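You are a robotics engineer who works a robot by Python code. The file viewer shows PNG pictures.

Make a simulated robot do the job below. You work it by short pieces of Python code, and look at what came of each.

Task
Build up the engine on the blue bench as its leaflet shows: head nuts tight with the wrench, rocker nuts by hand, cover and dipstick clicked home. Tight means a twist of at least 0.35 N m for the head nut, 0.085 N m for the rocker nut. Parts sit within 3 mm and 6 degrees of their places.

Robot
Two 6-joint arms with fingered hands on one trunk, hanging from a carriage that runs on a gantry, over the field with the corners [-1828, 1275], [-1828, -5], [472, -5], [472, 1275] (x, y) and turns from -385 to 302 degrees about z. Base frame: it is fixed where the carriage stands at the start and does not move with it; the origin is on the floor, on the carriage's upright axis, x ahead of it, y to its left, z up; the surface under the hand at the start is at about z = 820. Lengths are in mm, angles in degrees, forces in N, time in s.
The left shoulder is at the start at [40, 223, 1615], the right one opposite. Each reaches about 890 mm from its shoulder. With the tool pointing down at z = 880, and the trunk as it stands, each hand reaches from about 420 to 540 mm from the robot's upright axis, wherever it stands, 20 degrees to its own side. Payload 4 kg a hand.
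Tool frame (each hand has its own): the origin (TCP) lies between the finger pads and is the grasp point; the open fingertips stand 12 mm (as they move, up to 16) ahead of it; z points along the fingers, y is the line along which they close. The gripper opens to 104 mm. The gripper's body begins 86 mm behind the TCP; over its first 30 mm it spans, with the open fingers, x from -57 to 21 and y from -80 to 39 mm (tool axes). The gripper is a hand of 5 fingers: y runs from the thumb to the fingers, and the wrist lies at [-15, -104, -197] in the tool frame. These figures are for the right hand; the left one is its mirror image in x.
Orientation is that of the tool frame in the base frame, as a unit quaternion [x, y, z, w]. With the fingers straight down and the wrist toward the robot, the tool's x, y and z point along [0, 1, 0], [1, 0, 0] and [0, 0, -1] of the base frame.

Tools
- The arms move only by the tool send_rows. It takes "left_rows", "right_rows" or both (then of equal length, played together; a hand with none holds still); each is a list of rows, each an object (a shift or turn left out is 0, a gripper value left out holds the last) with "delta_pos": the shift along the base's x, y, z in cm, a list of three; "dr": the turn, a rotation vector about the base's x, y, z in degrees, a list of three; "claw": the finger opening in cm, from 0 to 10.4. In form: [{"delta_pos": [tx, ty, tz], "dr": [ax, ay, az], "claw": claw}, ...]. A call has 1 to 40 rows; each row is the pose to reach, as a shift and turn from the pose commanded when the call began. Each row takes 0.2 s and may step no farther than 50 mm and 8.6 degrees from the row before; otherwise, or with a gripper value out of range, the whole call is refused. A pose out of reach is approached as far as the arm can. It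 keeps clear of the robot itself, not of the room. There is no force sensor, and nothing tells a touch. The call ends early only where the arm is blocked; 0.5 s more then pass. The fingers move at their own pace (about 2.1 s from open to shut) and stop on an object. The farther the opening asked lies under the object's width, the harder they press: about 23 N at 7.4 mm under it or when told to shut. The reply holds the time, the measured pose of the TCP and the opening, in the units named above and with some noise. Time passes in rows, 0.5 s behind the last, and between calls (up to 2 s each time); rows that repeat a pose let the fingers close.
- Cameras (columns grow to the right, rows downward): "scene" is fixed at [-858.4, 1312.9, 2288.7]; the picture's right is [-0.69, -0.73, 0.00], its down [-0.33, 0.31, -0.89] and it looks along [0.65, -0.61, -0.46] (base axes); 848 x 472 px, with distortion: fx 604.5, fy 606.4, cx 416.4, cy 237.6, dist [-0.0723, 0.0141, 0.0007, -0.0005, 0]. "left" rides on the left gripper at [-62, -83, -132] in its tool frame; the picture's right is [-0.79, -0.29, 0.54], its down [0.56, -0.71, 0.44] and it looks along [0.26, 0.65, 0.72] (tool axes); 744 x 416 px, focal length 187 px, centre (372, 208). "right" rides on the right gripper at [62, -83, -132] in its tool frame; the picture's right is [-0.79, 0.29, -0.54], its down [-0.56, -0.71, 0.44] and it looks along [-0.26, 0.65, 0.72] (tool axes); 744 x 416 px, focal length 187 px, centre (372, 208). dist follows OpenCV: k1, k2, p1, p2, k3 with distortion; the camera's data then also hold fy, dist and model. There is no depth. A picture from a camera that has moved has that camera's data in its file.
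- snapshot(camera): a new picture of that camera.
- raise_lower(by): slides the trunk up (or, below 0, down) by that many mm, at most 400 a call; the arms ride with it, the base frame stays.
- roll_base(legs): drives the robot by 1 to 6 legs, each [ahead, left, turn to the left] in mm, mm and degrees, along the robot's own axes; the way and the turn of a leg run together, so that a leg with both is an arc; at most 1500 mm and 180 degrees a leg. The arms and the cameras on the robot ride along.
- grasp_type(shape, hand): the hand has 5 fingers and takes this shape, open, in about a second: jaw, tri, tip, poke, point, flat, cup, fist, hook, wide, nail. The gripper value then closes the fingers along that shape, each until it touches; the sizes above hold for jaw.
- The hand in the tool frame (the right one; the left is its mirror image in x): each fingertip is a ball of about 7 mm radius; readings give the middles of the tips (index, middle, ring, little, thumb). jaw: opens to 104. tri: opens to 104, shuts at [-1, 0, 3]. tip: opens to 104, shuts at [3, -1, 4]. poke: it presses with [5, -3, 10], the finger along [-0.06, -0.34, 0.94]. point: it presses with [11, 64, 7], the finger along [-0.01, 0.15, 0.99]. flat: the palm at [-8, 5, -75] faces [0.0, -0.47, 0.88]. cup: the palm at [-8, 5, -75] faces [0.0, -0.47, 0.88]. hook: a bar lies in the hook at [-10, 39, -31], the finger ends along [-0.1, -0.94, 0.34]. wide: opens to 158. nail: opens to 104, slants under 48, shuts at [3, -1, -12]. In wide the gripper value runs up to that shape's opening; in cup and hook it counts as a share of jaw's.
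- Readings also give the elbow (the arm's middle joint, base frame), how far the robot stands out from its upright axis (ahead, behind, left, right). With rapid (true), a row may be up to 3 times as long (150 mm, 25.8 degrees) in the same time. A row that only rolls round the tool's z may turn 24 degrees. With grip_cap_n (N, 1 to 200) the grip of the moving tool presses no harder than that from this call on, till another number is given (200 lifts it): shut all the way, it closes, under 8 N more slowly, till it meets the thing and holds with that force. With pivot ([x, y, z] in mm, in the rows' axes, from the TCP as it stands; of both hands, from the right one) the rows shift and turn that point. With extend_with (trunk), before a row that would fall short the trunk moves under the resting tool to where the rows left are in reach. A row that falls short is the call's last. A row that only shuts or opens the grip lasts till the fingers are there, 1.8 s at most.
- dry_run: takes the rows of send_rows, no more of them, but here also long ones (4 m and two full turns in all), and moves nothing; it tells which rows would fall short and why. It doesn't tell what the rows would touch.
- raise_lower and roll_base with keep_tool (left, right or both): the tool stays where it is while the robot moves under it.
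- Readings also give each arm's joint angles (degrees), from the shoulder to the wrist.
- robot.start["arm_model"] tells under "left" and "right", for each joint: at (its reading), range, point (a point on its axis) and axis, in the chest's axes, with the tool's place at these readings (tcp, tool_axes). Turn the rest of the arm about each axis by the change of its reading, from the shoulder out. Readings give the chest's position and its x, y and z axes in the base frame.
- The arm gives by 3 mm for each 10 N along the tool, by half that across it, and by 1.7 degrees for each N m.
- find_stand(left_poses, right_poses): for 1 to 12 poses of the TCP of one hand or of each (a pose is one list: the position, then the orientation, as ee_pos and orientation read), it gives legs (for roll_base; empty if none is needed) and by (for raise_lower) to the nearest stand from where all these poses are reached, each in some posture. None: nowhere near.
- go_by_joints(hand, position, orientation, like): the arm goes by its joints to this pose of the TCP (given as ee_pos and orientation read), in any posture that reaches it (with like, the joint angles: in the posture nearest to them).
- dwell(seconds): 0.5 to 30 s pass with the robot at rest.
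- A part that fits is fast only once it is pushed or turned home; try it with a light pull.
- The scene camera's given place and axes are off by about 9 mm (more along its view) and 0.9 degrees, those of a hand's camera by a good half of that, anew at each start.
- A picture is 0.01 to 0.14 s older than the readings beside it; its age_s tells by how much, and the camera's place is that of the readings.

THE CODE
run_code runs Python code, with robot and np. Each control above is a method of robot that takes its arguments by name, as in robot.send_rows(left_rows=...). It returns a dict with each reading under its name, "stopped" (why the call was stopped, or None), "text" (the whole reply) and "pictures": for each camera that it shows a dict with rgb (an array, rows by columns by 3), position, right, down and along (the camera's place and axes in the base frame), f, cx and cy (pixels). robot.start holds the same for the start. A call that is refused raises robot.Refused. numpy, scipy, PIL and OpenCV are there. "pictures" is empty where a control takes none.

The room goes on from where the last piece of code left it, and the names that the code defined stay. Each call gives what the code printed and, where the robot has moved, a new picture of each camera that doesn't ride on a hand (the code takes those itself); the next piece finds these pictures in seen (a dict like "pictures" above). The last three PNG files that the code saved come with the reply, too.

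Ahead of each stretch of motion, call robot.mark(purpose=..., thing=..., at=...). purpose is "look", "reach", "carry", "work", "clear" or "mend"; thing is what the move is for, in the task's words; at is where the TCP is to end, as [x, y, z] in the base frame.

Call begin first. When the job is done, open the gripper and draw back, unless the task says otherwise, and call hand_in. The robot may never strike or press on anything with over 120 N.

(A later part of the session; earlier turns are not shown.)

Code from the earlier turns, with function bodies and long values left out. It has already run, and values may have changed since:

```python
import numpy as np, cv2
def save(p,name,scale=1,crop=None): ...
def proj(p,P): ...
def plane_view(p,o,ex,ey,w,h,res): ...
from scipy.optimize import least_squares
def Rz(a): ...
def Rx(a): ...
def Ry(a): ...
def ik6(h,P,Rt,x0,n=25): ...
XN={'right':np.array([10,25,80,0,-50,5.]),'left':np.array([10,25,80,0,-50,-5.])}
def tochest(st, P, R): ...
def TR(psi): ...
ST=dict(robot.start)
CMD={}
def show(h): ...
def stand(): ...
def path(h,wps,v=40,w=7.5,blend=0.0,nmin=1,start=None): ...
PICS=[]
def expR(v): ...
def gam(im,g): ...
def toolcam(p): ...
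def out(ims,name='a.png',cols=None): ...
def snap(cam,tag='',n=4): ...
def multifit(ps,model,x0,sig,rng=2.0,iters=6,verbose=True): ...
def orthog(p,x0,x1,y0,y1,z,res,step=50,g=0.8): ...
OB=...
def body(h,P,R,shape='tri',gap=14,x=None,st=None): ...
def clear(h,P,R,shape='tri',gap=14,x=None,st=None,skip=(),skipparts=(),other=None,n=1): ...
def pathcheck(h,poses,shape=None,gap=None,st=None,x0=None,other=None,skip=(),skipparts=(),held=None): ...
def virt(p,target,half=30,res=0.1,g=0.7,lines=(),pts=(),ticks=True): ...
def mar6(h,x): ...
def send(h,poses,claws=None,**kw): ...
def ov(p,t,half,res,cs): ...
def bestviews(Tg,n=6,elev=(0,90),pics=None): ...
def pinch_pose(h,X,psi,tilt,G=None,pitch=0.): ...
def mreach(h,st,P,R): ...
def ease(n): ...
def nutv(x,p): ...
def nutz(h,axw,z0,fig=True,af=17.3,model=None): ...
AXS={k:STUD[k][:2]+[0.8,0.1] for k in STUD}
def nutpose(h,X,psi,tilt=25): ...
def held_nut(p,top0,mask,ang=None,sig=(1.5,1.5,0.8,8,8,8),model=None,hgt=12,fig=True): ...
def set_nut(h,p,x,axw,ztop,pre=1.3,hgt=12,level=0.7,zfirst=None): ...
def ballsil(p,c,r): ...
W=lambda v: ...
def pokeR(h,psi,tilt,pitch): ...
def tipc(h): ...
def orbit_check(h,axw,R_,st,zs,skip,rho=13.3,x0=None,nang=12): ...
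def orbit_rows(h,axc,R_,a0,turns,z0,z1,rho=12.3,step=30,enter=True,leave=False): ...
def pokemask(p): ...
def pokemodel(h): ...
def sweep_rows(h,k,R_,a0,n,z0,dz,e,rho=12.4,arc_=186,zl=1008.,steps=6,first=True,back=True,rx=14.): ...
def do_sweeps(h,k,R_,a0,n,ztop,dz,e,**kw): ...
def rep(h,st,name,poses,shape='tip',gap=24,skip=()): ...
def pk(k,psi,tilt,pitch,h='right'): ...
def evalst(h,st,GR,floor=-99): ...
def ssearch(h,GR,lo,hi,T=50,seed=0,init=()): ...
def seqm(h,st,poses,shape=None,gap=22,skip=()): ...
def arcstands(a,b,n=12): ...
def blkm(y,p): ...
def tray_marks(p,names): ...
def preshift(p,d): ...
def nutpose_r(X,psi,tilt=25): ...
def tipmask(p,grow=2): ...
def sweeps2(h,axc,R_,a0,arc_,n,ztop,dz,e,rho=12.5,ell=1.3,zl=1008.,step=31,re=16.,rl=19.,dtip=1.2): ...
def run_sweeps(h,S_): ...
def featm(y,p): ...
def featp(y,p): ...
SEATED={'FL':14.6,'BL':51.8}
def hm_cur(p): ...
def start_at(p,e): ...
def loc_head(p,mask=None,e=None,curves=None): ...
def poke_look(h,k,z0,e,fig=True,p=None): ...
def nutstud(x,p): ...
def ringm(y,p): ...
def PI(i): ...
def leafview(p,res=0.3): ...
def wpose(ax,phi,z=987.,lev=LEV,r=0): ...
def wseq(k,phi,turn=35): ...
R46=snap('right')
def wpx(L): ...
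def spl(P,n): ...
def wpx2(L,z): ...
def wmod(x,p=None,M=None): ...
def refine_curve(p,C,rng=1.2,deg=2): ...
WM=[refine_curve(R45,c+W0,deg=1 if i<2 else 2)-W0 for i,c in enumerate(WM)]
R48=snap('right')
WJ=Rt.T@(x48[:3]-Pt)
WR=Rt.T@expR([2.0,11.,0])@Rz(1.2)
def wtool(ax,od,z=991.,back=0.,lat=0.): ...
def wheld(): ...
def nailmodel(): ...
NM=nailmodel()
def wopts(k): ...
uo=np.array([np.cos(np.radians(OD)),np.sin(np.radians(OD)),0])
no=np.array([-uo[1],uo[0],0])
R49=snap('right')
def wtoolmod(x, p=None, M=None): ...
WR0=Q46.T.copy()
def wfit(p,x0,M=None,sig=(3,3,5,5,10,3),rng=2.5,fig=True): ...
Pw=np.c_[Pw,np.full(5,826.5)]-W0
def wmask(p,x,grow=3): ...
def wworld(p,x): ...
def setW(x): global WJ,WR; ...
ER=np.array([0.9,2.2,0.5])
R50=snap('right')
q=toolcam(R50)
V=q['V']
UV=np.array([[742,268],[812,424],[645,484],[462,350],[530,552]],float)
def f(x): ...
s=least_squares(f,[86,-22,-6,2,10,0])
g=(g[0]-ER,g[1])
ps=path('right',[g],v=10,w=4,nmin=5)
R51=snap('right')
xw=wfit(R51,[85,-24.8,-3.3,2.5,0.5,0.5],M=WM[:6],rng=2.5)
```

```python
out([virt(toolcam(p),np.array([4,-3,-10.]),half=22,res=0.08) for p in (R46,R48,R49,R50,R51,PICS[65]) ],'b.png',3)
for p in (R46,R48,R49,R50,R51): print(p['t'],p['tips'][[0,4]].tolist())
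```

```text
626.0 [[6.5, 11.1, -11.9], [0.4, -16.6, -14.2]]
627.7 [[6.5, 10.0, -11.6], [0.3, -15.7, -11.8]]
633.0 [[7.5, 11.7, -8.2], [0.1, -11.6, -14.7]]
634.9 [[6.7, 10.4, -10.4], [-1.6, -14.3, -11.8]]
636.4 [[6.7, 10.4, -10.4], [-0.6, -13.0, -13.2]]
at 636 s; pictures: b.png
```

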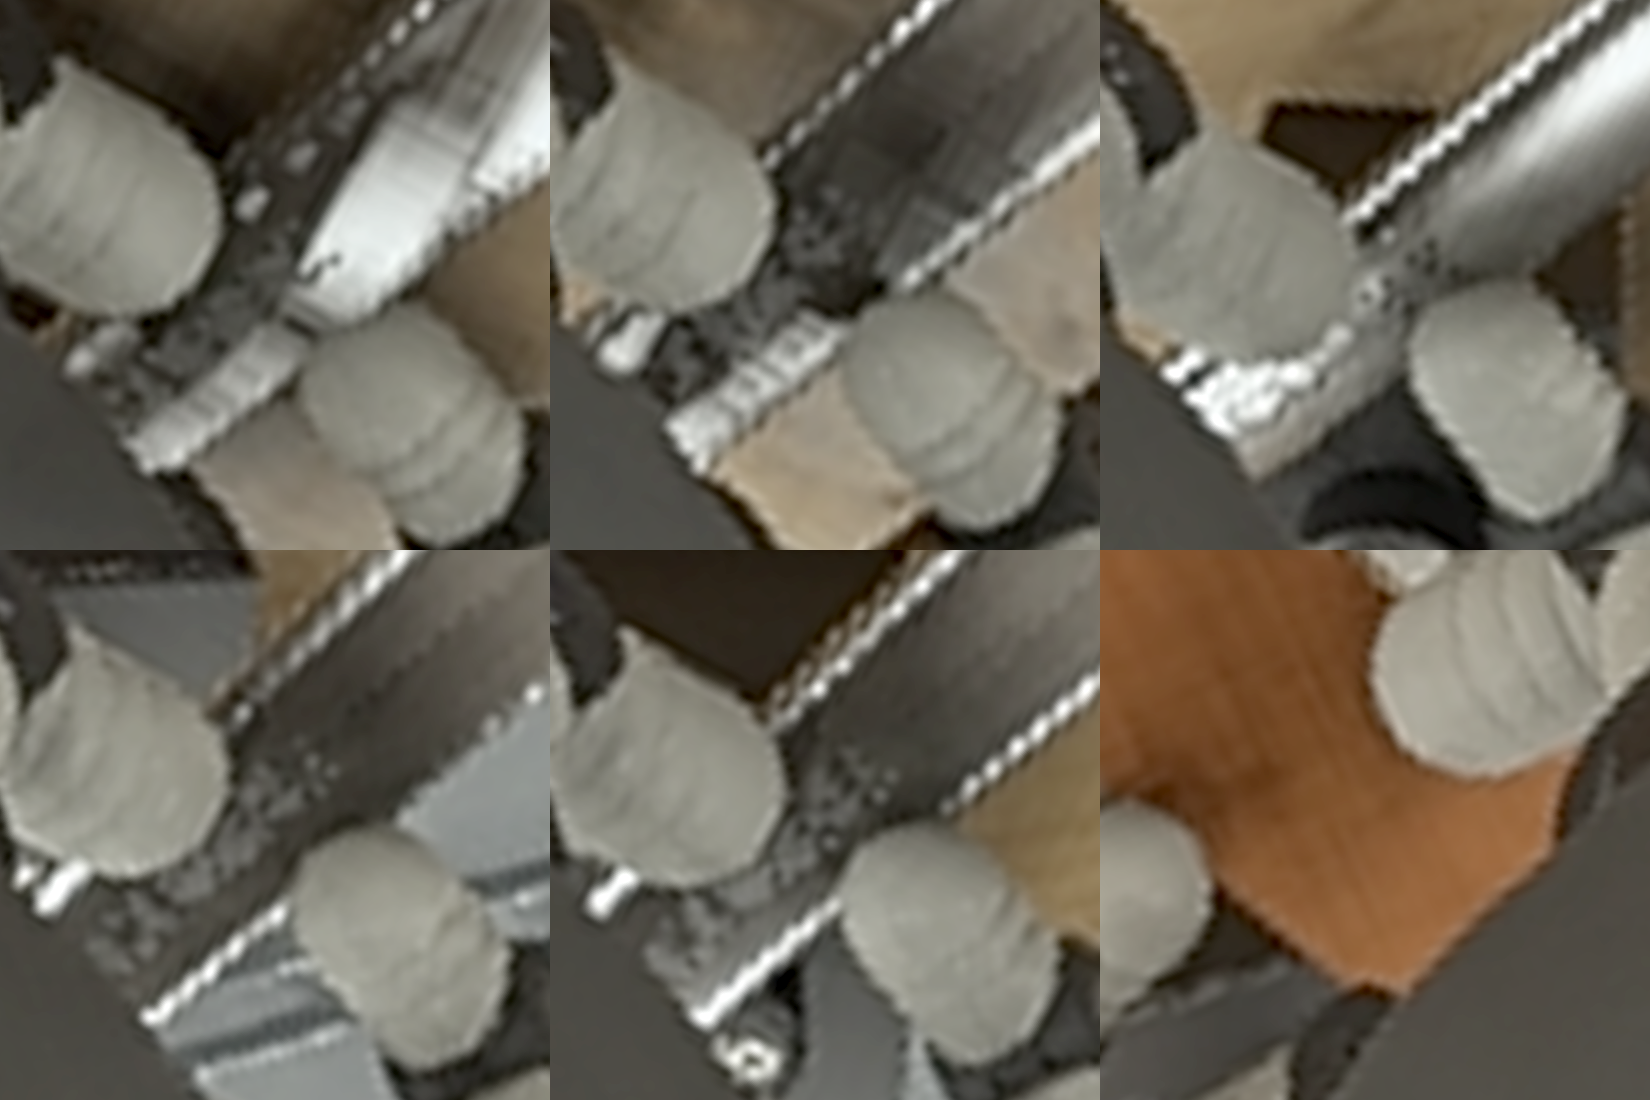

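```python
def toolortho(p,z,half=30,res=0.08,c=(0,0)):
    q=toolcam(p);im=gam(plane_view(q,[c[0]-half,c[1]-half,z],[1,0,0],[0,1,0],2*half,2*half,res),0.8).copy()
    for t in p['tips'][[0,4]]:
        u=((t[:2]-c+half)/res).astype(int);cv2.circle(im,tuple(int(v) for v in u),int(7/res),(0,255,0),1);cv2.drawMarker(im,tuple(int(v) for v in u),(255,0,0),cv2.MARKER_CROSS,9,1)
    return im
out([toolortho(PICS[65],-5.5),toolortho(R51,-7)],'a.png')
```

```text
at 636 s; pictures: a.png
```

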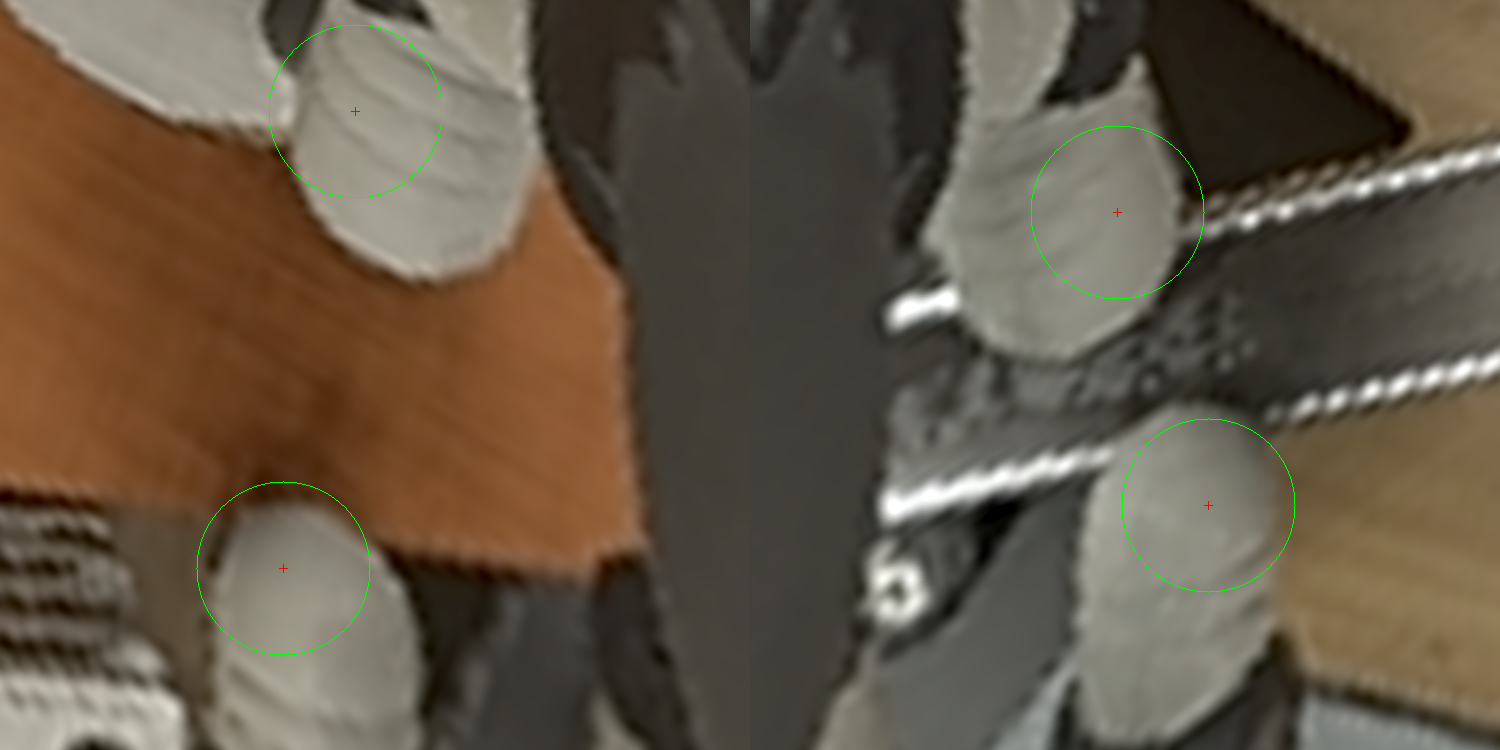

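```python
def balls(p,res=0.05,half=20):
    return virt(toolcam(p),np.array([4,-3,-11.]),half=half,res=res,g=1.0)
def tipshift(pa,pb):
    A=cv2.cvtColor(balls(pa),cv2.COLOR_RGB2GRAY).astype(np.float32);Bb=cv2.cvtColor(balls(pb),cv2.COLOR_RGB2GRAY).astype(np.float32)
    q=toolcam(pa);_=virt(q,np.array([4,-3,-11.]),half=20,res=0.05);V=q['V'];o=[]
    ga=lambda I:np.hypot(cv2.Sobel(cv2.GaussianBlur(I,(0,0),6),cv2.CV_32F,1,0),cv2.Sobel(cv2.GaussianBlur(I,(0,0),6),cv2.CV_32F,0,1))
    A=np.sqrt(ga(A));Bb=np.sqrt(ga(Bb))
    for t in pa['tips'][[0,4]]:
        u,v=proj(V,t)[0].astype(int);r=150;u=np.clip(u,r+45,800-r-45);v=np.clip(v,r+45,800-r-45)
        m=cv2.matchTemplate(Bb[v-r-40:v+r+40,u-r-40:u+r+40],A[v-r:v+r,u-r:u+r],cv2.TM_CCOEFF_NORMED);_,mx,_,l=cv2.minMaxLoc(m)
        o.append((np.array(l)-40)*0.05);print('shift',np.round(o[-1],2).tolist(),round(mx,2),end='; ')
    print()
tipshift(R50,R51)
def wlook(p,k,x0,e=None,fig=True,M=None,rng=2.0,sig=(1.5,2.5,2,2,5,2)):
    x=wfit(p,x0,M=M or WM[:6],rng=rng,sig=sig,fig=False)
    Pt,Rt=loc_head(p,mask=wmask(p,x),e=ER if e is None else e);p['mask']=None
    n=multifit([p],nutv,np.r_[AXS[k]-[0.3,0.1],991.8,SEATED[k]],[0.3,0.3,0.3,6],rng=1.5)
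    X,Rw=wworld(p,x);u=Rw@uo;od=np.degrees(np.arctan2(u[1],u[0]));d=np.r_[n[:2],X[2]]-X
    print('jaw z %.1f back %.1f lat %.2f od %.1f od-corner %.1f normal'%(X[2],d@u,-d@(Rw@no),od,(od-n[3]+0)%60-30),np.round(Rw[:,2]*57.3,1)[:2])
    if fig:
        cs=[(c@Rw.T+X,0) for c in WM[:6]]+nutv(n,p);out([ov(p,np.r_[(n[:2]+X[:2])/2,990],40,0.08,cs)],'a.png')
    return x,n,Pt-p['cmd'][0]
xw,nx,e=wlook(R51,'FR',xw)
```

```text
shift [-0.15, -0.3] 0.69; shift [0.45, 0.85] 0.82; 
fit [ 84.29 -25.56  -5.07  -0.44  -3.32   1.5 ] sd [0.08 0.33 0.72 0.65 0.77 0.38] med [0.16]
fit [-0.01 -0.19  0.15  0.08  0.01 -0.  ] sd [0.13 0.17 0.17 0.05 0.05 0.04] n 266 / 344 med 0.22
tool by camera [ -21.8 -267.   985.9] minus reading [ 2.3 -0.  -0.1] minus cmd [ 0.8  2.2 -0.5]
fit [  68.61 -201.44  991.93   16.36] sd [0.11 0.07 0.25 1.1 ] med [0.2]
jaw z 994.3 back 24.1 lat 1.28 od 46.4 od-corner 0.0 normal [-0.1 -4.9]
at 636 s; pictures: a.png
```

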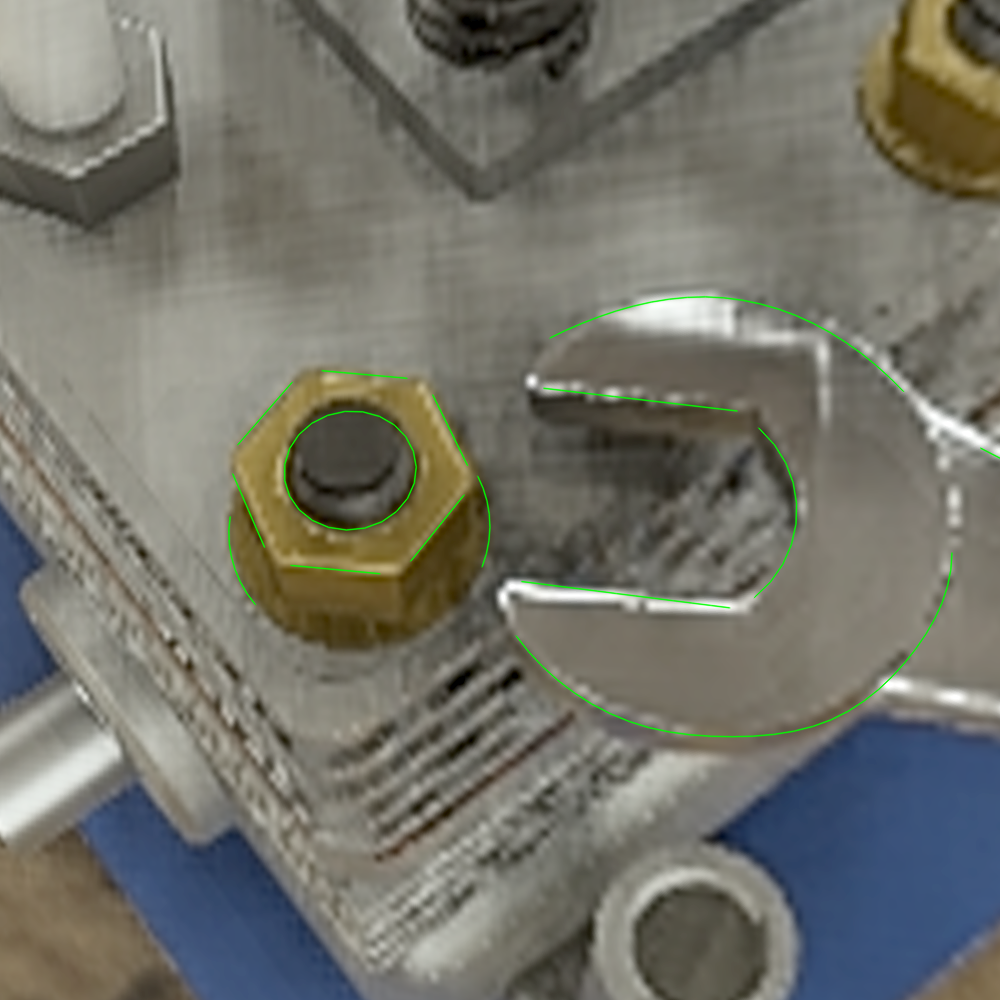

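```python
ER=e.copy();setW([84.3,-25.5,-4.9,1.2,-3.0,1.3]);NX=nx[:2].copy()
g=wtool(NX,46.2,z=991.3,back=16.5);g=(g[0]-ER,g[1])
ps=path('right',[g],v=4,w=2,nmin=4)
send('right',ps,[0]*len(ps));show('right');print(ST['right_fingertips'])
R52=snap('right');tipshift(R51,R52)
xw,nx,e=wlook(R52,'FR',[84.3,-25.5,-4.9,0.5,-3.0,1.3])
```

```text
right t 637.7 P [ -16.6 -262.4  986.4] err [-0.1  2.4  0.9] rerr [ 0.1 -0.1  0.2] psi -72.7 tilt 3.2 gap 0.3 q [-43.5  37.9 116.5 -12.1 -48.9  75.3]
[[5.8, 1.3, -13.6], [-10.1, -2.1, -57.7], [-26.5, -4.4, -65.6], [-43.0, -7.5, -69.9], [-0.3, -7.7, -14.7]]
shift [-2.0, 0.05] 0.33; shift [2.0, 2.0] 0.44; 
fit [ 83.38 -26.05  -6.46   3.52  -2.81  -0.68] sd [0.09 0.48 1.01 1.   1.12 0.62] med [0.22]
fit [-0.23 -0.27  0.26  0.12 -0.02  0.01] sd [0.14 0.18 0.17 0.05 0.05 0.05] n 262 / 334 med 0.2
tool by camera [ -15.9 -262.6  985.6] minus reading [ 0.7 -0.2 -0.8] minus cmd [0.5 2.2 0.2]
fit [  68.49 -201.53  991.86   16.17] sd [0.11 0.09 0.24 1.25] med [0.17]
jaw z 993.9 back 17.1 lat 0.75 od 44.3 od-corner -1.9 normal [1.9 0.7]
at 638 s; pictures: scene, a.png
```

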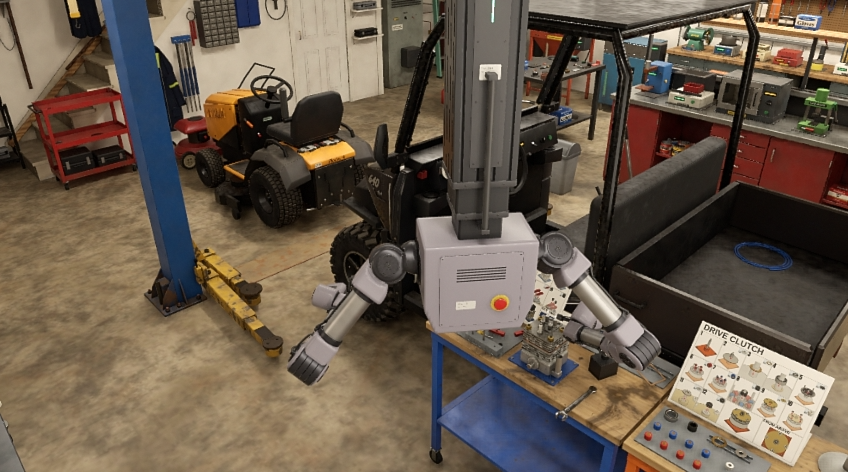

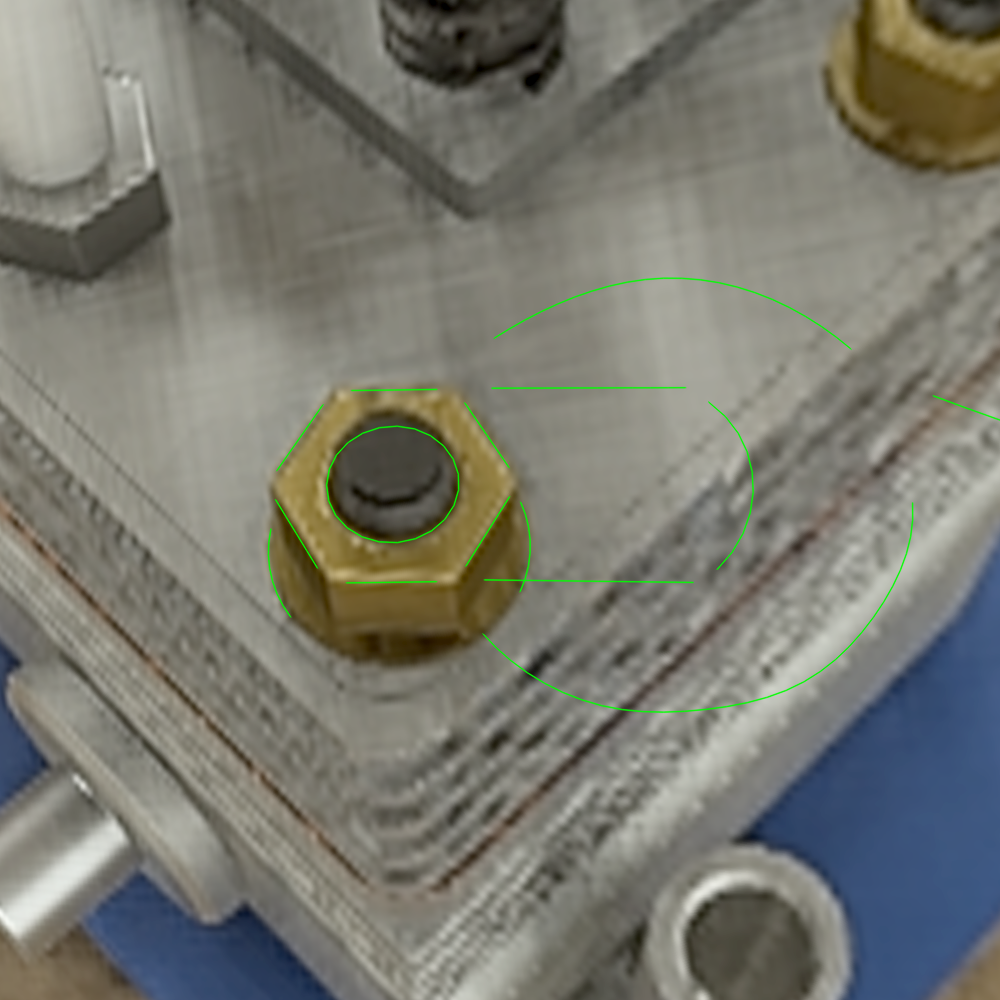

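```python
p=snap('scene',n=8);SC1=p
save(p,'a.png',5,crop=(500,310,700,460))
save(R52,'b.png',2)
out([orthog(p,-300,100,-450,-60,824,0.4,step=50)],'c.png')
```

```text
at 638 s; pictures: a.png, b.png, c.png
```

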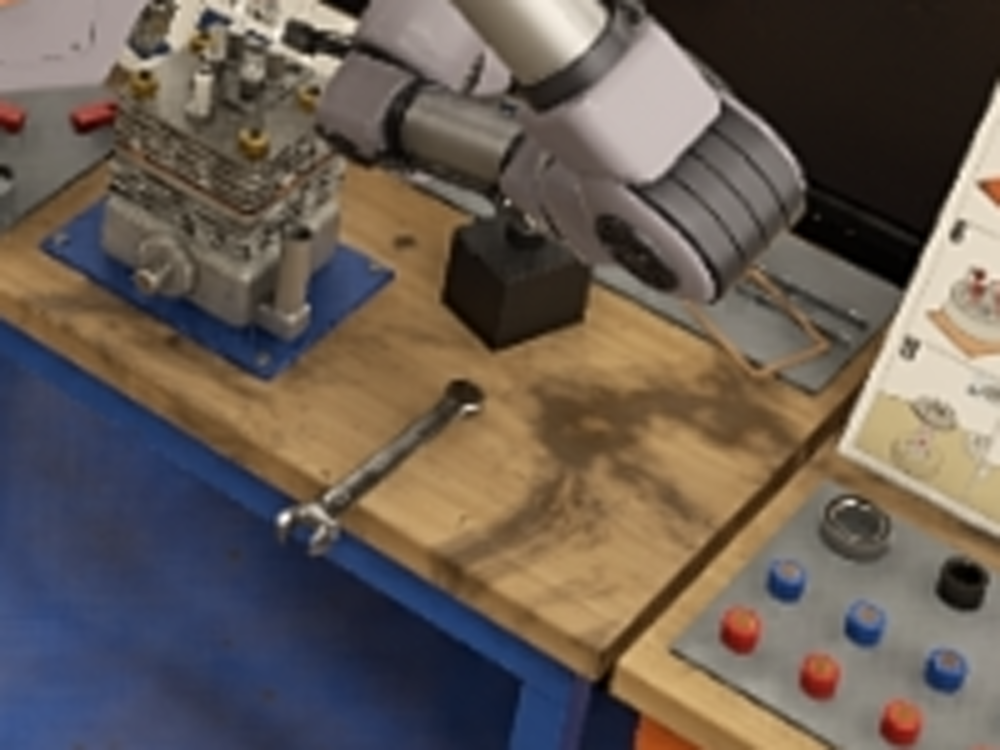

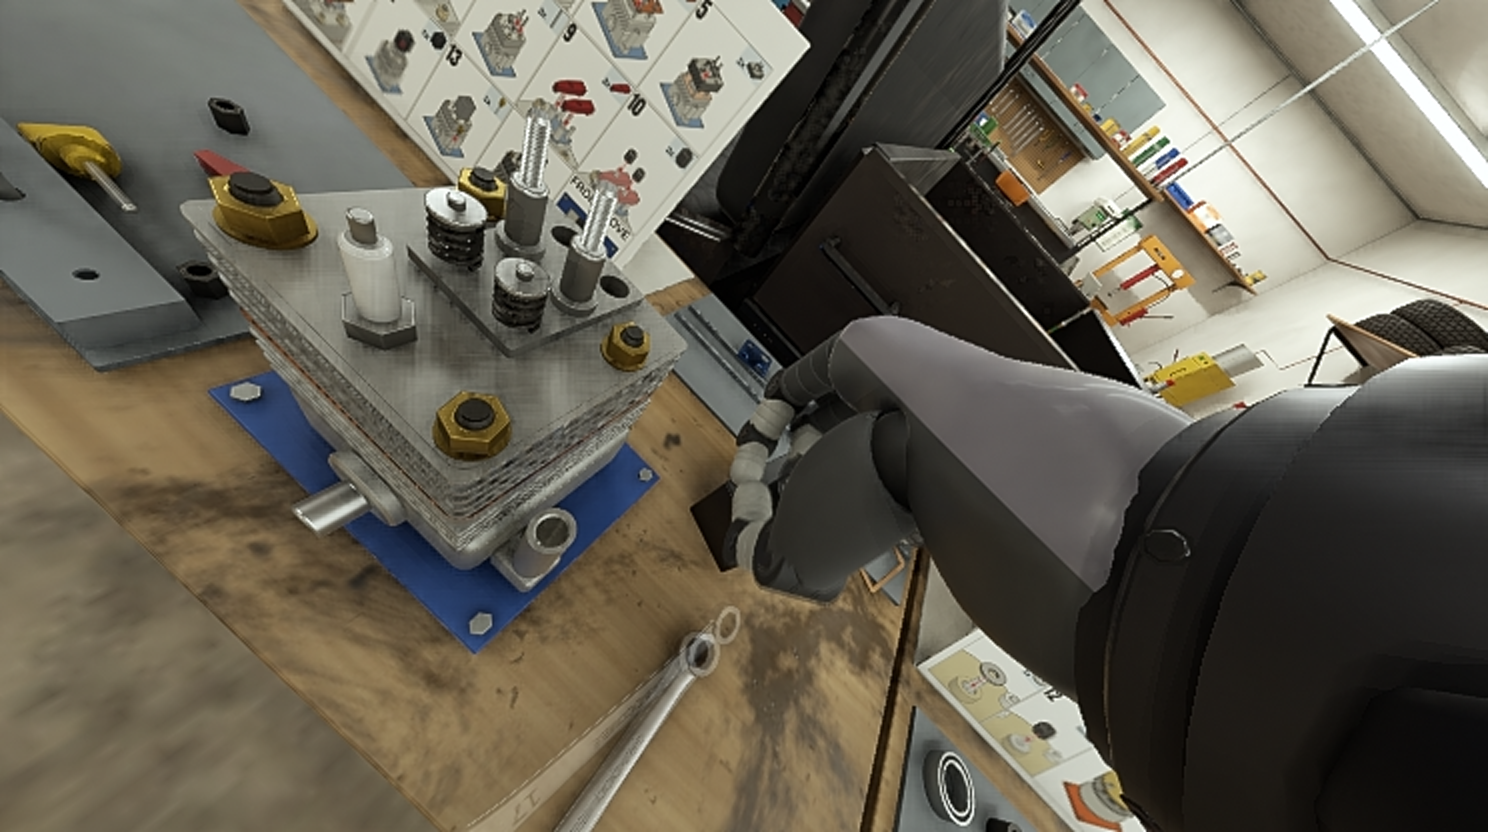

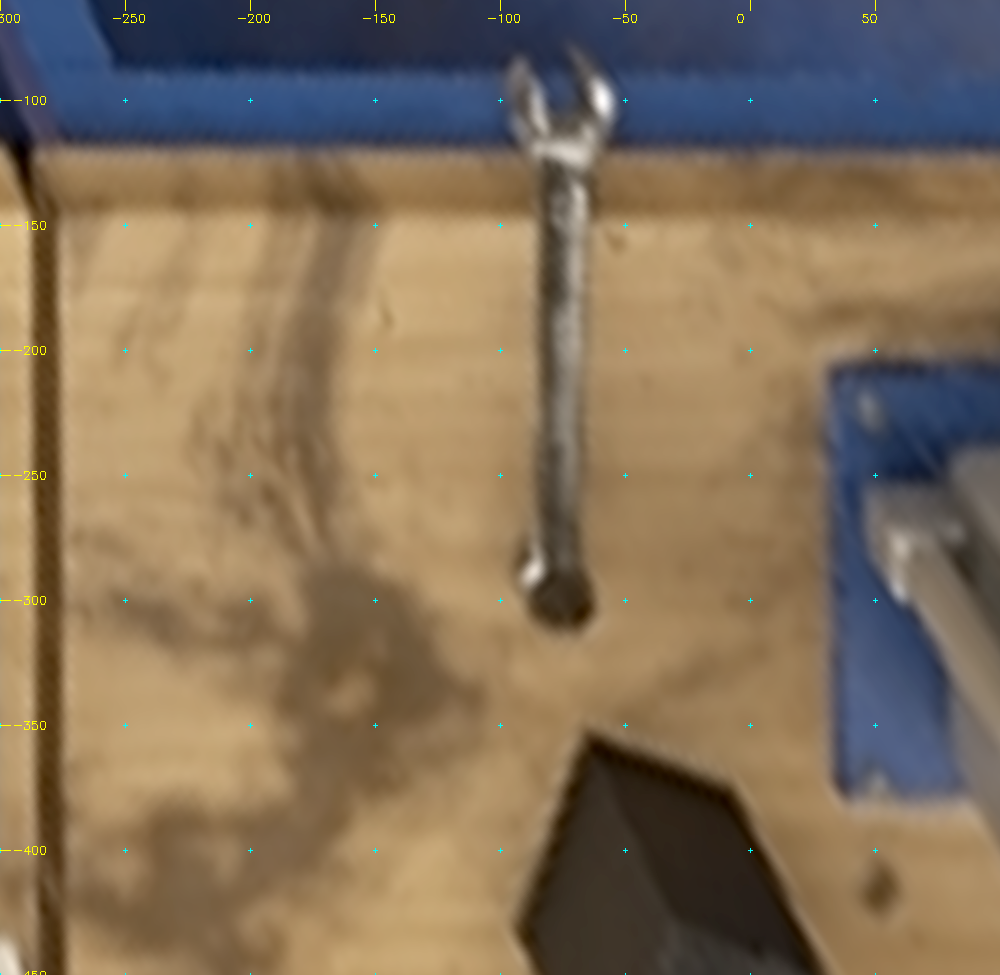

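```python
R53=snap('right');Pt,Rt=loc_head(R53,e=ER)
save(R53,'b.png',2)
out([orthog(R53,-160,20,-420,-40,826.5,0.35,step=20)],'a.png')
print(bestviews([-70,-362,887],n=5))
```

```text
fit [-0.17 -0.19  0.28  0.1  -0.   -0.  ] sd [0.13 0.16 0.17 0.05 0.05 0.04] n 279 / 352 med 0.21
tool by camera [ -15.9 -262.5  985.7] minus reading [ 0.7 -0.1 -0.7] minus cmd [0.5 2.3 0.3]
[(134, 107, 70, 118), (149, 108, 70, 135), (163, 118, 60, -180), (174, 105, 75, 120), (176, 120, 64, 176)]
at 638 s; pictures: b.png, a.png
```

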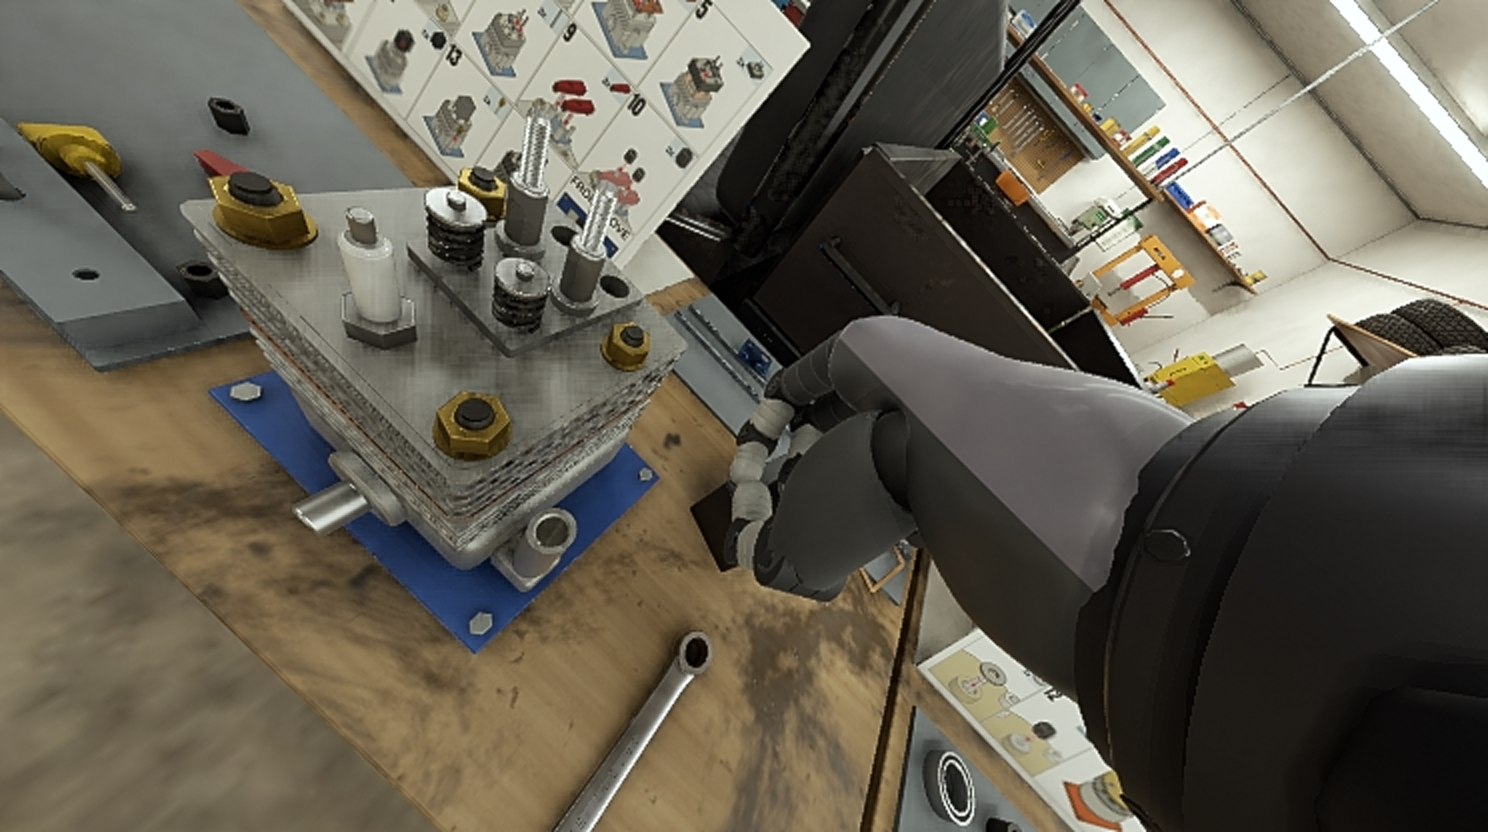

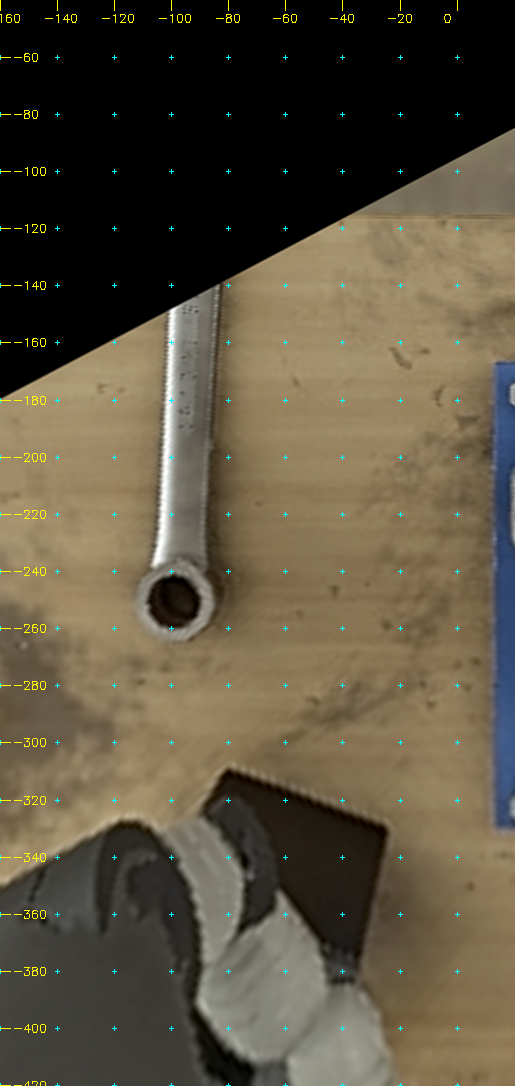

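```python
WD=86.8;uw=np.array([np.cos(np.radians(WD)),np.sin(np.radians(WD)),0]);RING=np.array([-97.8,-249.6,820.])
WCOM=RING+uw*100;WHEAD=RING+uw*181
def rpick(z,pitch=5.):
    R=expR(np.cross(uw,[0,0,1])*pitch)@TR(WD-90);return np.r_[WCOM[:2],z]-R@np.array([-1,0,3.5]),R
def lpick(z,tilt,dpsi=0): return pinch_pose('left',np.r_[WHEAD[:2],z],WD+90+dpsi,tilt)
RP=[rpick(z) for z in (880,829)]
for tilt in (0,-15,-30,-45):
    Lp=lpick(838,tilt);print(tilt,clear('right',*RP[1],'tri',36,other=body('left',*Lp,'tip',55)[0],skip=('table',),n=2),clear('left',*lpick(821,tilt),'tip',55,n=1))
def ev2(st,tilts=(-15,-30,-45)):
    mr,xr=seqm('right',st,RP)
    if mr<0: return mr-50,None
    b=(-99,None)
    for t in tilts:
        for dp in (0,-25,25):
            ml,xl=seqm('left',st,[lpick(z,t,dp) for z in (870,821)])
            if ml>b[0]: b=(ml,(t,dp,xl.round(),xr.round(),round(ml),round(mr)))
    return min(b[0],mr),b[1]
import time
rng=np.random.default_rng(0);lo=np.array([-500,50,-150,1350.]);hi=np.array([200,550,-50,1650.]);res=[];t0=time.time()
while time.time()-t0<55:
    st_=rng.uniform(lo,hi) if time.time()-t0<22 else np.clip(sorted(res,key=lambda r:-r[0])[rng.integers(3)][1]+rng.normal(size=4)*(hi-lo)*0.05,lo,hi)
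    m,i=ev2(tuple(st_));res.append((m,st_,i))
res.sort(key=lambda r:-r[0]);print(len(res))
for r in res[:5]: print(round(r[0],1),r[1].round(),r[2])
```

```text
0 [(1.3, 'otherarm', 'palm'), (63.4, 'plate', 'middle')] (31.1, 'table', 'ring')
-15 [(22.9, 'otherarm', 'palm'), (63.4, 'plate', 'middle')] (37.2, 'table', 'indextip')
-30 [(39.1, 'otherarm', 'palm'), (63.4, 'plate', 'middle')] (37.5, 'table', 'indextip')
-45 [(56.2, 'otherarm', 'palm'), (63.4, 'plate', 'middle')] (37.9, 'table', 'indextip')
906
-0.1 [-316.  261.  -51. 1530.] (-45, 0, array([  17.,   -9.,   37.,   63.,  -62., -170.]), array([ 14., -10.,  53.,  28., -48., -61.]), 0, 0)
-0.2 [-279.  258.  -50. 1542.] (-15, 0, array([  28.,  -20.,   19.,   31.,  -55., -135.]), array([  9.,  -6.,  59.,  32., -48., -63.]), 0, 4)
-0.3 [-307.  248.  -51. 1536.] (-45, 0, array([  14.,   -9.,   39.,   63.,  -62., -170.]), array([ 11., -10.,  56.,  28., -47., -62.]), 0, 0)
-0.6 [-283.  231.  -52. 1550.] (-45, 0, array([  10.,  -10.,   41.,   64.,  -61., -172.]), array([  8., -10.,  57.,  29., -47., -64.]), -1, 0)
-0.8 [-278.  270.  -51. 1537.] (-15, 0, array([  29.,  -20.,   19.,   31.,  -55., -133.]), array([ 10.,  -6.,  58.,  32., -50., -63.]), -1, 5)
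at 638 s; pictures: none, as the robot has not moved
```

```python
def lpick(z,tilt,dpsi=0): return pinch_pose('left',np.r_[WHEAD[:2],z],WD-90+dpsi,tilt)
for tilt in (25,35,45,55):
  for dp in (0,-15,-30):
    Lp=lpick(838,tilt,dp);print(tilt,dp,clear('right',*RP[1],'tri',36,other=body('left',*Lp,'tip',55)[0],skip=('table',),n=1),clear('left',*lpick(821,tilt,dp),'tip',55,n=1))
def ev2(st):
    mr,xr=seqm('right',st,RP)
    if mr<-3: return mr-50,None
    b=(-99,None)
    for t,dp in ((40,-25),(40,-10),(50,-25),(30,-28)):
            ml,xl=seqm('left',st,[lpick(z,t,dp) for z in (870,821)])
            if ml>b[0]: b=(ml,(t,dp,xl.round(),xr.round(),round(ml),round(mr)))
    return min(b[0],mr),b[1]
rng=np.random.default_rng(0);lo=np.array([-750,0,-80,1300.]);hi=np.array([-200,450,10,1650.]);res=[];t0=time.time()
while time.time()-t0<50:
    st_=rng.uniform(lo,hi) if time.time()-t0<20 else np.clip(sorted(res,key=lambda r:-r[0])[rng.integers(3)][1]+rng.normal(size=4)*(hi-lo)*0.05,lo,hi)
    m,i=ev2(tuple(st_));res.append((m,st_,i))
res.sort(key=lambda r:-r[0]);print(len(res))
for r in res[:5]: print(round(r[0],1),r[1].round(),r[2])
```

```text
25 0 (0.9, 'otherarm', 'camera') (35.1, 'table', 'thumbtip')
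25 -15 (11.6, 'otherarm', 'camera') (28.6, 'table', 'indextip')
25 -30 (27.6, 'otherarm', 'camera') (19.9, 'table', 'indextip')
35 0 (19.4, 'otherarm', 'camera') (35.6, 'table', 'thumbtip')
35 -15 (36.7, 'otherarm', 'camera') (28.4, 'table', 'indextip')
35 -30 (41.3, 'otherarm', 'index') (19.7, 'table', 'indextip')
45 0 (42.3, 'otherarm', 'camera') (36.2, 'table', 'thumbtip')
45 -15 (49.9, 'otherarm', 'index') (28.1, 'table', 'indextip')
45 -30 (41.1, 'otherarm', 'index') (19.5, 'table', 'indextip')
55 0 (59.0, 'otherarm', 'index') (36.9, 'table', 'thumbtip')
55 -15 (49.6, 'otherarm', 'index') (27.8, 'table', 'indextip')
55 -30 (40.8, 'otherarm', 'index') (19.2, 'table', 'indextip')
726
-0.7 [-497.  182.  -28. 1554.] (40, -10, array([ 24., -14.,  19.,  88.,  -1., -46.]), array([ 25.,  -9.,  28.,  24., -23., -41.]), -1, 0)
-0.8 [-471.  234.  -35. 1528.] (30, -28, array([ 17., -18.,  22., -58.,  -3.,  83.]), array([ 27.,  -9.,  32.,  26., -31., -47.]), -1, 0)
-1.0 [-547.  174.  -22. 1514.] (40, -10, array([ 34., -17.,   9.,  65.,  -2., -25.]), array([ 21.,  -8.,  43.,  13., -31., -25.]), -1, 2)
-1.0 [-535.  202.  -25. 1520.] (40, -10, array([ 34., -16.,  10.,  88.,  -1., -46.]), array([ 26.,  -8.,  35.,  20., -29., -34.]), -1, 2)
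-1.0 [-528.  165.  -21. 1522.] (30, -28, array([ 26., -20.,  20.,   7., -12.,  10.]), array([ 17.,  -8.,  48.,  13., -31., -25.]), -1, 2)
at 638 s; pictures: none, as the robot has not moved
```

```python
print(XN)
am=robot.start['arm_model']['right'];print([ (j['range'] if isinstance(j,dict) else j) for j in (am['joints'] if 'joints' in am else am.values())][:8])
def inner(h,R,ah,dz):
    sg=1 if h=='left' else -1;best=None;x=None
    for l in range(320,-260,-20):
        P=np.array([ah,sg*l,1500-dz]);st_=(0,0,0,1500)
        if x is None:
            m,x_=mreach(h,st_,P,R)
            if m<3: continue
            x=x_
        x,e=ik6(h,*tochest(st_,P,R),x,30)
        if e<0.5 and mar6(h,x)>3 and x[2]>15: best=(l,x.round().astype(int).tolist())
        else: break
    return best
for yaw in (0,30,60,90,120):
    R=TR(yaw)
    o=[(inner('right',R,ah,dz),ah,dz) for ah in (200,300,400,500,580) for dz in (450,550,680)]
    o=[a for a in o if a[0]];print(yaw,sorted(o,key=lambda a:a[0][0])[:2])
```

```text
{'right': array([ 10.,  25.,  80.,   0., -50.,   5.]), 'left': array([ 10.,  25.,  80.,   0., -50.,  -5.])}
[[-46.78, 66.31, 0.0, 119.91, 10.54, -32.86, 57.3], [[-66.0, 170.0], [-23.0, 147.0], [0.0, 0.0], [2.0, 144.0], [-164.0, 164.0], [-115.0, 115.0], [-172.0, 172.0]], [[40.0, -152.3, 0.0], [40.0, -223.0, 0.0], [9.8, -317.5, -28.4], [-40.0, -538.1, -116.7], [35.7, -517.0, -183.8], [233.1, -454.9, -256.0], [266.2, -454.9, -299.9]], [[0.0, -1.0, 0.0], [-0.6848, 0.0, 0.7288], [0.0, 0.0, 0.0], [0.6673, -0.4018, 0.6271], [0.7396, 0.4567, -0.4944], [0.6721, -0.5402, 0.5064], [0.6018, 0.0001, -0.7986]], [False, False, False, False, False, False, False], [337.5, -439.9, -453.2], [[-0.0002, 1.0, 0.0], [1.0, 0.0002, 0.0], [0.0, 0.0, -1.0]]]
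0 [((200, [9, -7, 57, -14, -29, 9]), 500, 680), ((220, [-38, -8, 95, -6, -20, -2]), 200, 680)]
30 [((140, [12, -8, 58, 16, -39, -40]), 500, 680), ((160, [-6, -7, 80, 17, -43, -42]), 400, 680)]
60 [((100, [22, -7, 46, 31, -52, -74]), 500, 680), ((120, [-15, -8, 90, 29, -60, -75]), 300, 680)]
90 [((80, [46, -8, 30, 32, -75, -93]), 580, 550), ((100, [11, -8, 62, 31, -75, -97]), 400, 680)]
120 [((100, [55, -8, 31, 30, -101, -111]), 580, 450), ((120, [23, -7, 43, 26, -85, -123]), 400, 680)]
at 638 s; pictures: none, as the robot has not moved
```

```python
print(bestviews([23.5,-179.5,832],n=8))
out([orthog(p,0,80,-235,-155,832.5,0.16,step=10) for p in (R49,R51,R53)]+[orthog(PICS[i],0,80,-235,-155,832.5,0.16,step=10) for _,i,_,_ in bestviews([23.5,-179.5,832],n=3)],'a.png',3)
```

```text
[(145, 111, 80, 68), (153, 26, 44, 45), (170, 25, 47, 45), (174, 113, 70, 54), (189, 117, 87, 9), (209, 119, 87, 15), (212, 84, 38, 172), (212, 85, 38, 172)]
at 638 s; pictures: a.png
```

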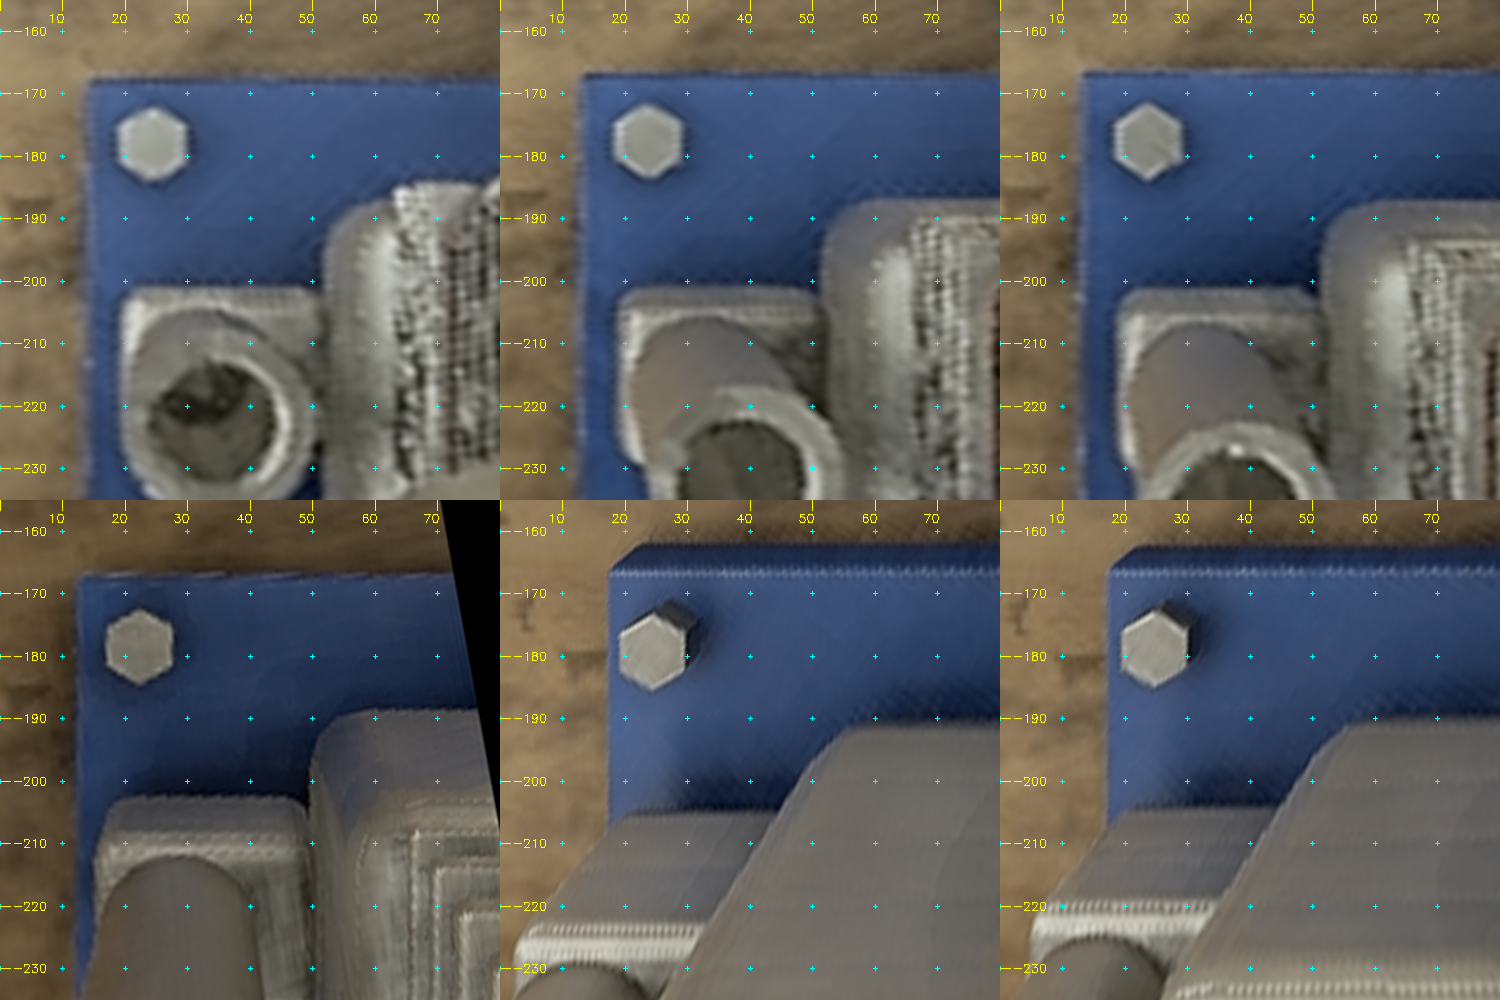

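```python
GT=np.array([-1,0,3.6]);BOLT=np.array([23.3,-178.2,832.])
def tripose(X,wd,pitch=0.,roll=0.):
    """right hand, three-finger pinch at X across a handle whose jaw points along wd; pitch>0: jaw end up; roll>0: thumb lower"""
    u=np.array([np.cos(np.radians(wd)),np.sin(np.radians(wd)),0])
    R=expR(np.cross(u,[0,0,1])*pitch)@expR(-u*roll)@TR(wd-90);return np.array(X,float)-R@GT,R
P_,R_=tripose([0,0,0],90,0,2);print('thumb z',(P_+R_@[0,-15,3])[2],'index z',(P_+R_@[6,15,4])[2])
OB['foot']=('b',np.array([34.5,-214.3,838.]),np.array([16.5,11.8,12.]),np.eye(3))
C2=BOLT[:2]-58*np.array([np.cos(np.radians(30)),np.sin(np.radians(30))])
st0=stand()
rep('right',st0,'pick',[tripose(np.r_[WCOM[:2],z],WD,0,2) for z in (880,827)],shape='tri',gap=28,skip=('table',))
rep('right',st0,'prop',[tripose(np.r_[C2,z],30,p_,2) for z,p_ in ((845,5),(827,0))],shape='tri',gap=26,skip=('table',))
print(clear('right',*tripose(np.r_[C2,827],30,0,2),'tri',26,n=5))
```

```text
thumb z 0.07614204567394323 index z 0.1237361197298763
pick m 12 [-44.  39.  94.  90. -23. -75.] (67.1, 'plate', 'middle')
prop m 29 [-34.  17.  86. -25. -20.  58.] (9.2, 'tube', 'index')
[(-2.1, 'table', 'thumbtip'), (9.2, 'tube', 'index'), (12.3, 'foot', 'index'), (13.7, 'plate', 'index'), (39.3, 'block', 'index')]
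at 638 s; pictures: none, as the robot has not moved
```

```python
def trinut(ax,od,back=0,z=988.):
    wd=od-15;u=np.array([np.cos(np.radians(wd)),np.sin(np.radians(wd))]);o=np.array([np.cos(np.radians(od)),np.sin(np.radians(od))])
    return tripose(np.r_[np.array(ax)-o*(back+4)-u*81,z],wd,-3,0)
SEQ1=[tripose(np.r_[WCOM[:2],870],WD,0,2),tripose(np.r_[WCOM[:2],827],WD,0,2)]+[tripose(np.r_[WCOM[:2]*(1-s)+C2*s,840],WD*(1-s)+30*s,5,2) for s in (0.25,0.5,0.75,1)]+[tripose(np.r_[C2,827],30,0,2)]
def q5seq(st,poses):
    m,x=mreach('right',st,*poses[0]);q5=-180
    for P,R in poses:
        x,e=ik6('right',*tochest(st,P,R),x,30);m=min(m,mar6('right',x) if e<0.5 else -e);q5=max(q5,x[4])
    return m,q5
NSEQ={'FR':[46.3],'BR':[72,12],'BL':[137.5,197.5],'FL':[163.8,223.8]}
def nutm(st): return [[round(seqm('right',st,[trinut(AXS[k],od,25),trinut(AXS[k],od),trinut(AXS[k],od-25)])[0]) for od in v] for k,v in NSEQ.items()]
for d in ([0,0,0,0],[0,0,0,-60],[0,0,0,-110],[-40,50,0,0],[-70,80,0,0],[-40,50,0,-50],[-100,50,8,0],[-100,20,12,-30],[0,90,-5,0]):
    s_=tuple(np.array(st0)+d);print(d,np.round(q5seq(s_,SEQ1)),nutm(s_))
```

```text
[0, 0, 0, 0] [  5. -14.] [[20], [20, 24], [24, -1], [13, -17]]
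[0, 0, 0, -60] [-8. -4.] [[-8], [-4, 13], [24, -10], [7, -31]]
[0, 0, 0, -110] [-63.  13.] [[-19], [-27, -7], [20, -17], [2, -40]]
[-40, 50, 0, 0] [ 13. -20.] [[27], [31, 23], [-20, -6], [15, -8]]
[-70, 80, 0, 0] [ 18. -24.] [[31], [33, 23], [-8, -13], [-2, -2]]
[-40, 50, 0, -50] [  3. -15.] [[18], [31, 14], [14, -1], [9, -19]]
[-100, 50, 8, 0] [  7. -18.] [[28], [26, 18], [-20, -8], [15, -5]]
[-100, 20, 12, -30] [ -1. -11.] [[14], [9, 11], [22, 3], [18, -15]]
[0, 90, -5, 0] [ 21. -23.] [[32], [31, 27], [-7, -10], [4, -5]]
at 638 s; pictures: none, as the robot has not moved
```

```python
for d in ([0,0,0,50],[0,0,0,80],[0,0,0,110],[0,0,0,140],[30,-30,0,80],[0,-40,12,110],[0,-55,20,140]):
    s_=tuple(np.array(st0)+d);print(d,np.round(q5seq(s_,SEQ1)),nutm(s_))
s_=tuple(np.array(st0)+[0,0,0,80])
rep('right',s_,'pick',SEQ1[:2],shape='tri',gap=28,skip=('table',));rep('right',s_,'prop',SEQ1[1:],shape='tri',gap=26,skip=('table',))
```

```text
[0, 0, 0, 50] [12. -8.] [[27], [22, 22], [17, 5], [19, -6]]
[0, 0, 0, 80] [-16.  -3.] [[25], [21, 21], [10, -3], [19, 0]]
[0, 0, 0, 110] [-44.  -4.] [[21], [20, 20], [-20, -5], [13, 7]]
[0, 0, 0, 140] [-37.   8.] [[17], [18, 19], [-6, -9], [1, 2]]
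[30, -30, 0, 80] [-37.  -6.] [[21], [16, 20], [21, 9], [22, -4]]
[0, -40, 12, 110] [-66.  16.] [[16], [1, 21], [22, 15], [28, 2]]
[0, -55, 20, 140] [-209.  -20.] [[12], [-5, 17], [20, 19], [28, 8]]
pick m 29 [-29.  31.  70. 102. -32. -99.] (67.1, 'plate', 'middle')
prop m -16 [ -24.   23.   56. -118.   -3.  156.] (9.2, 'tube', 'index')
at 638 s; pictures: none, as the robot has not moved
```

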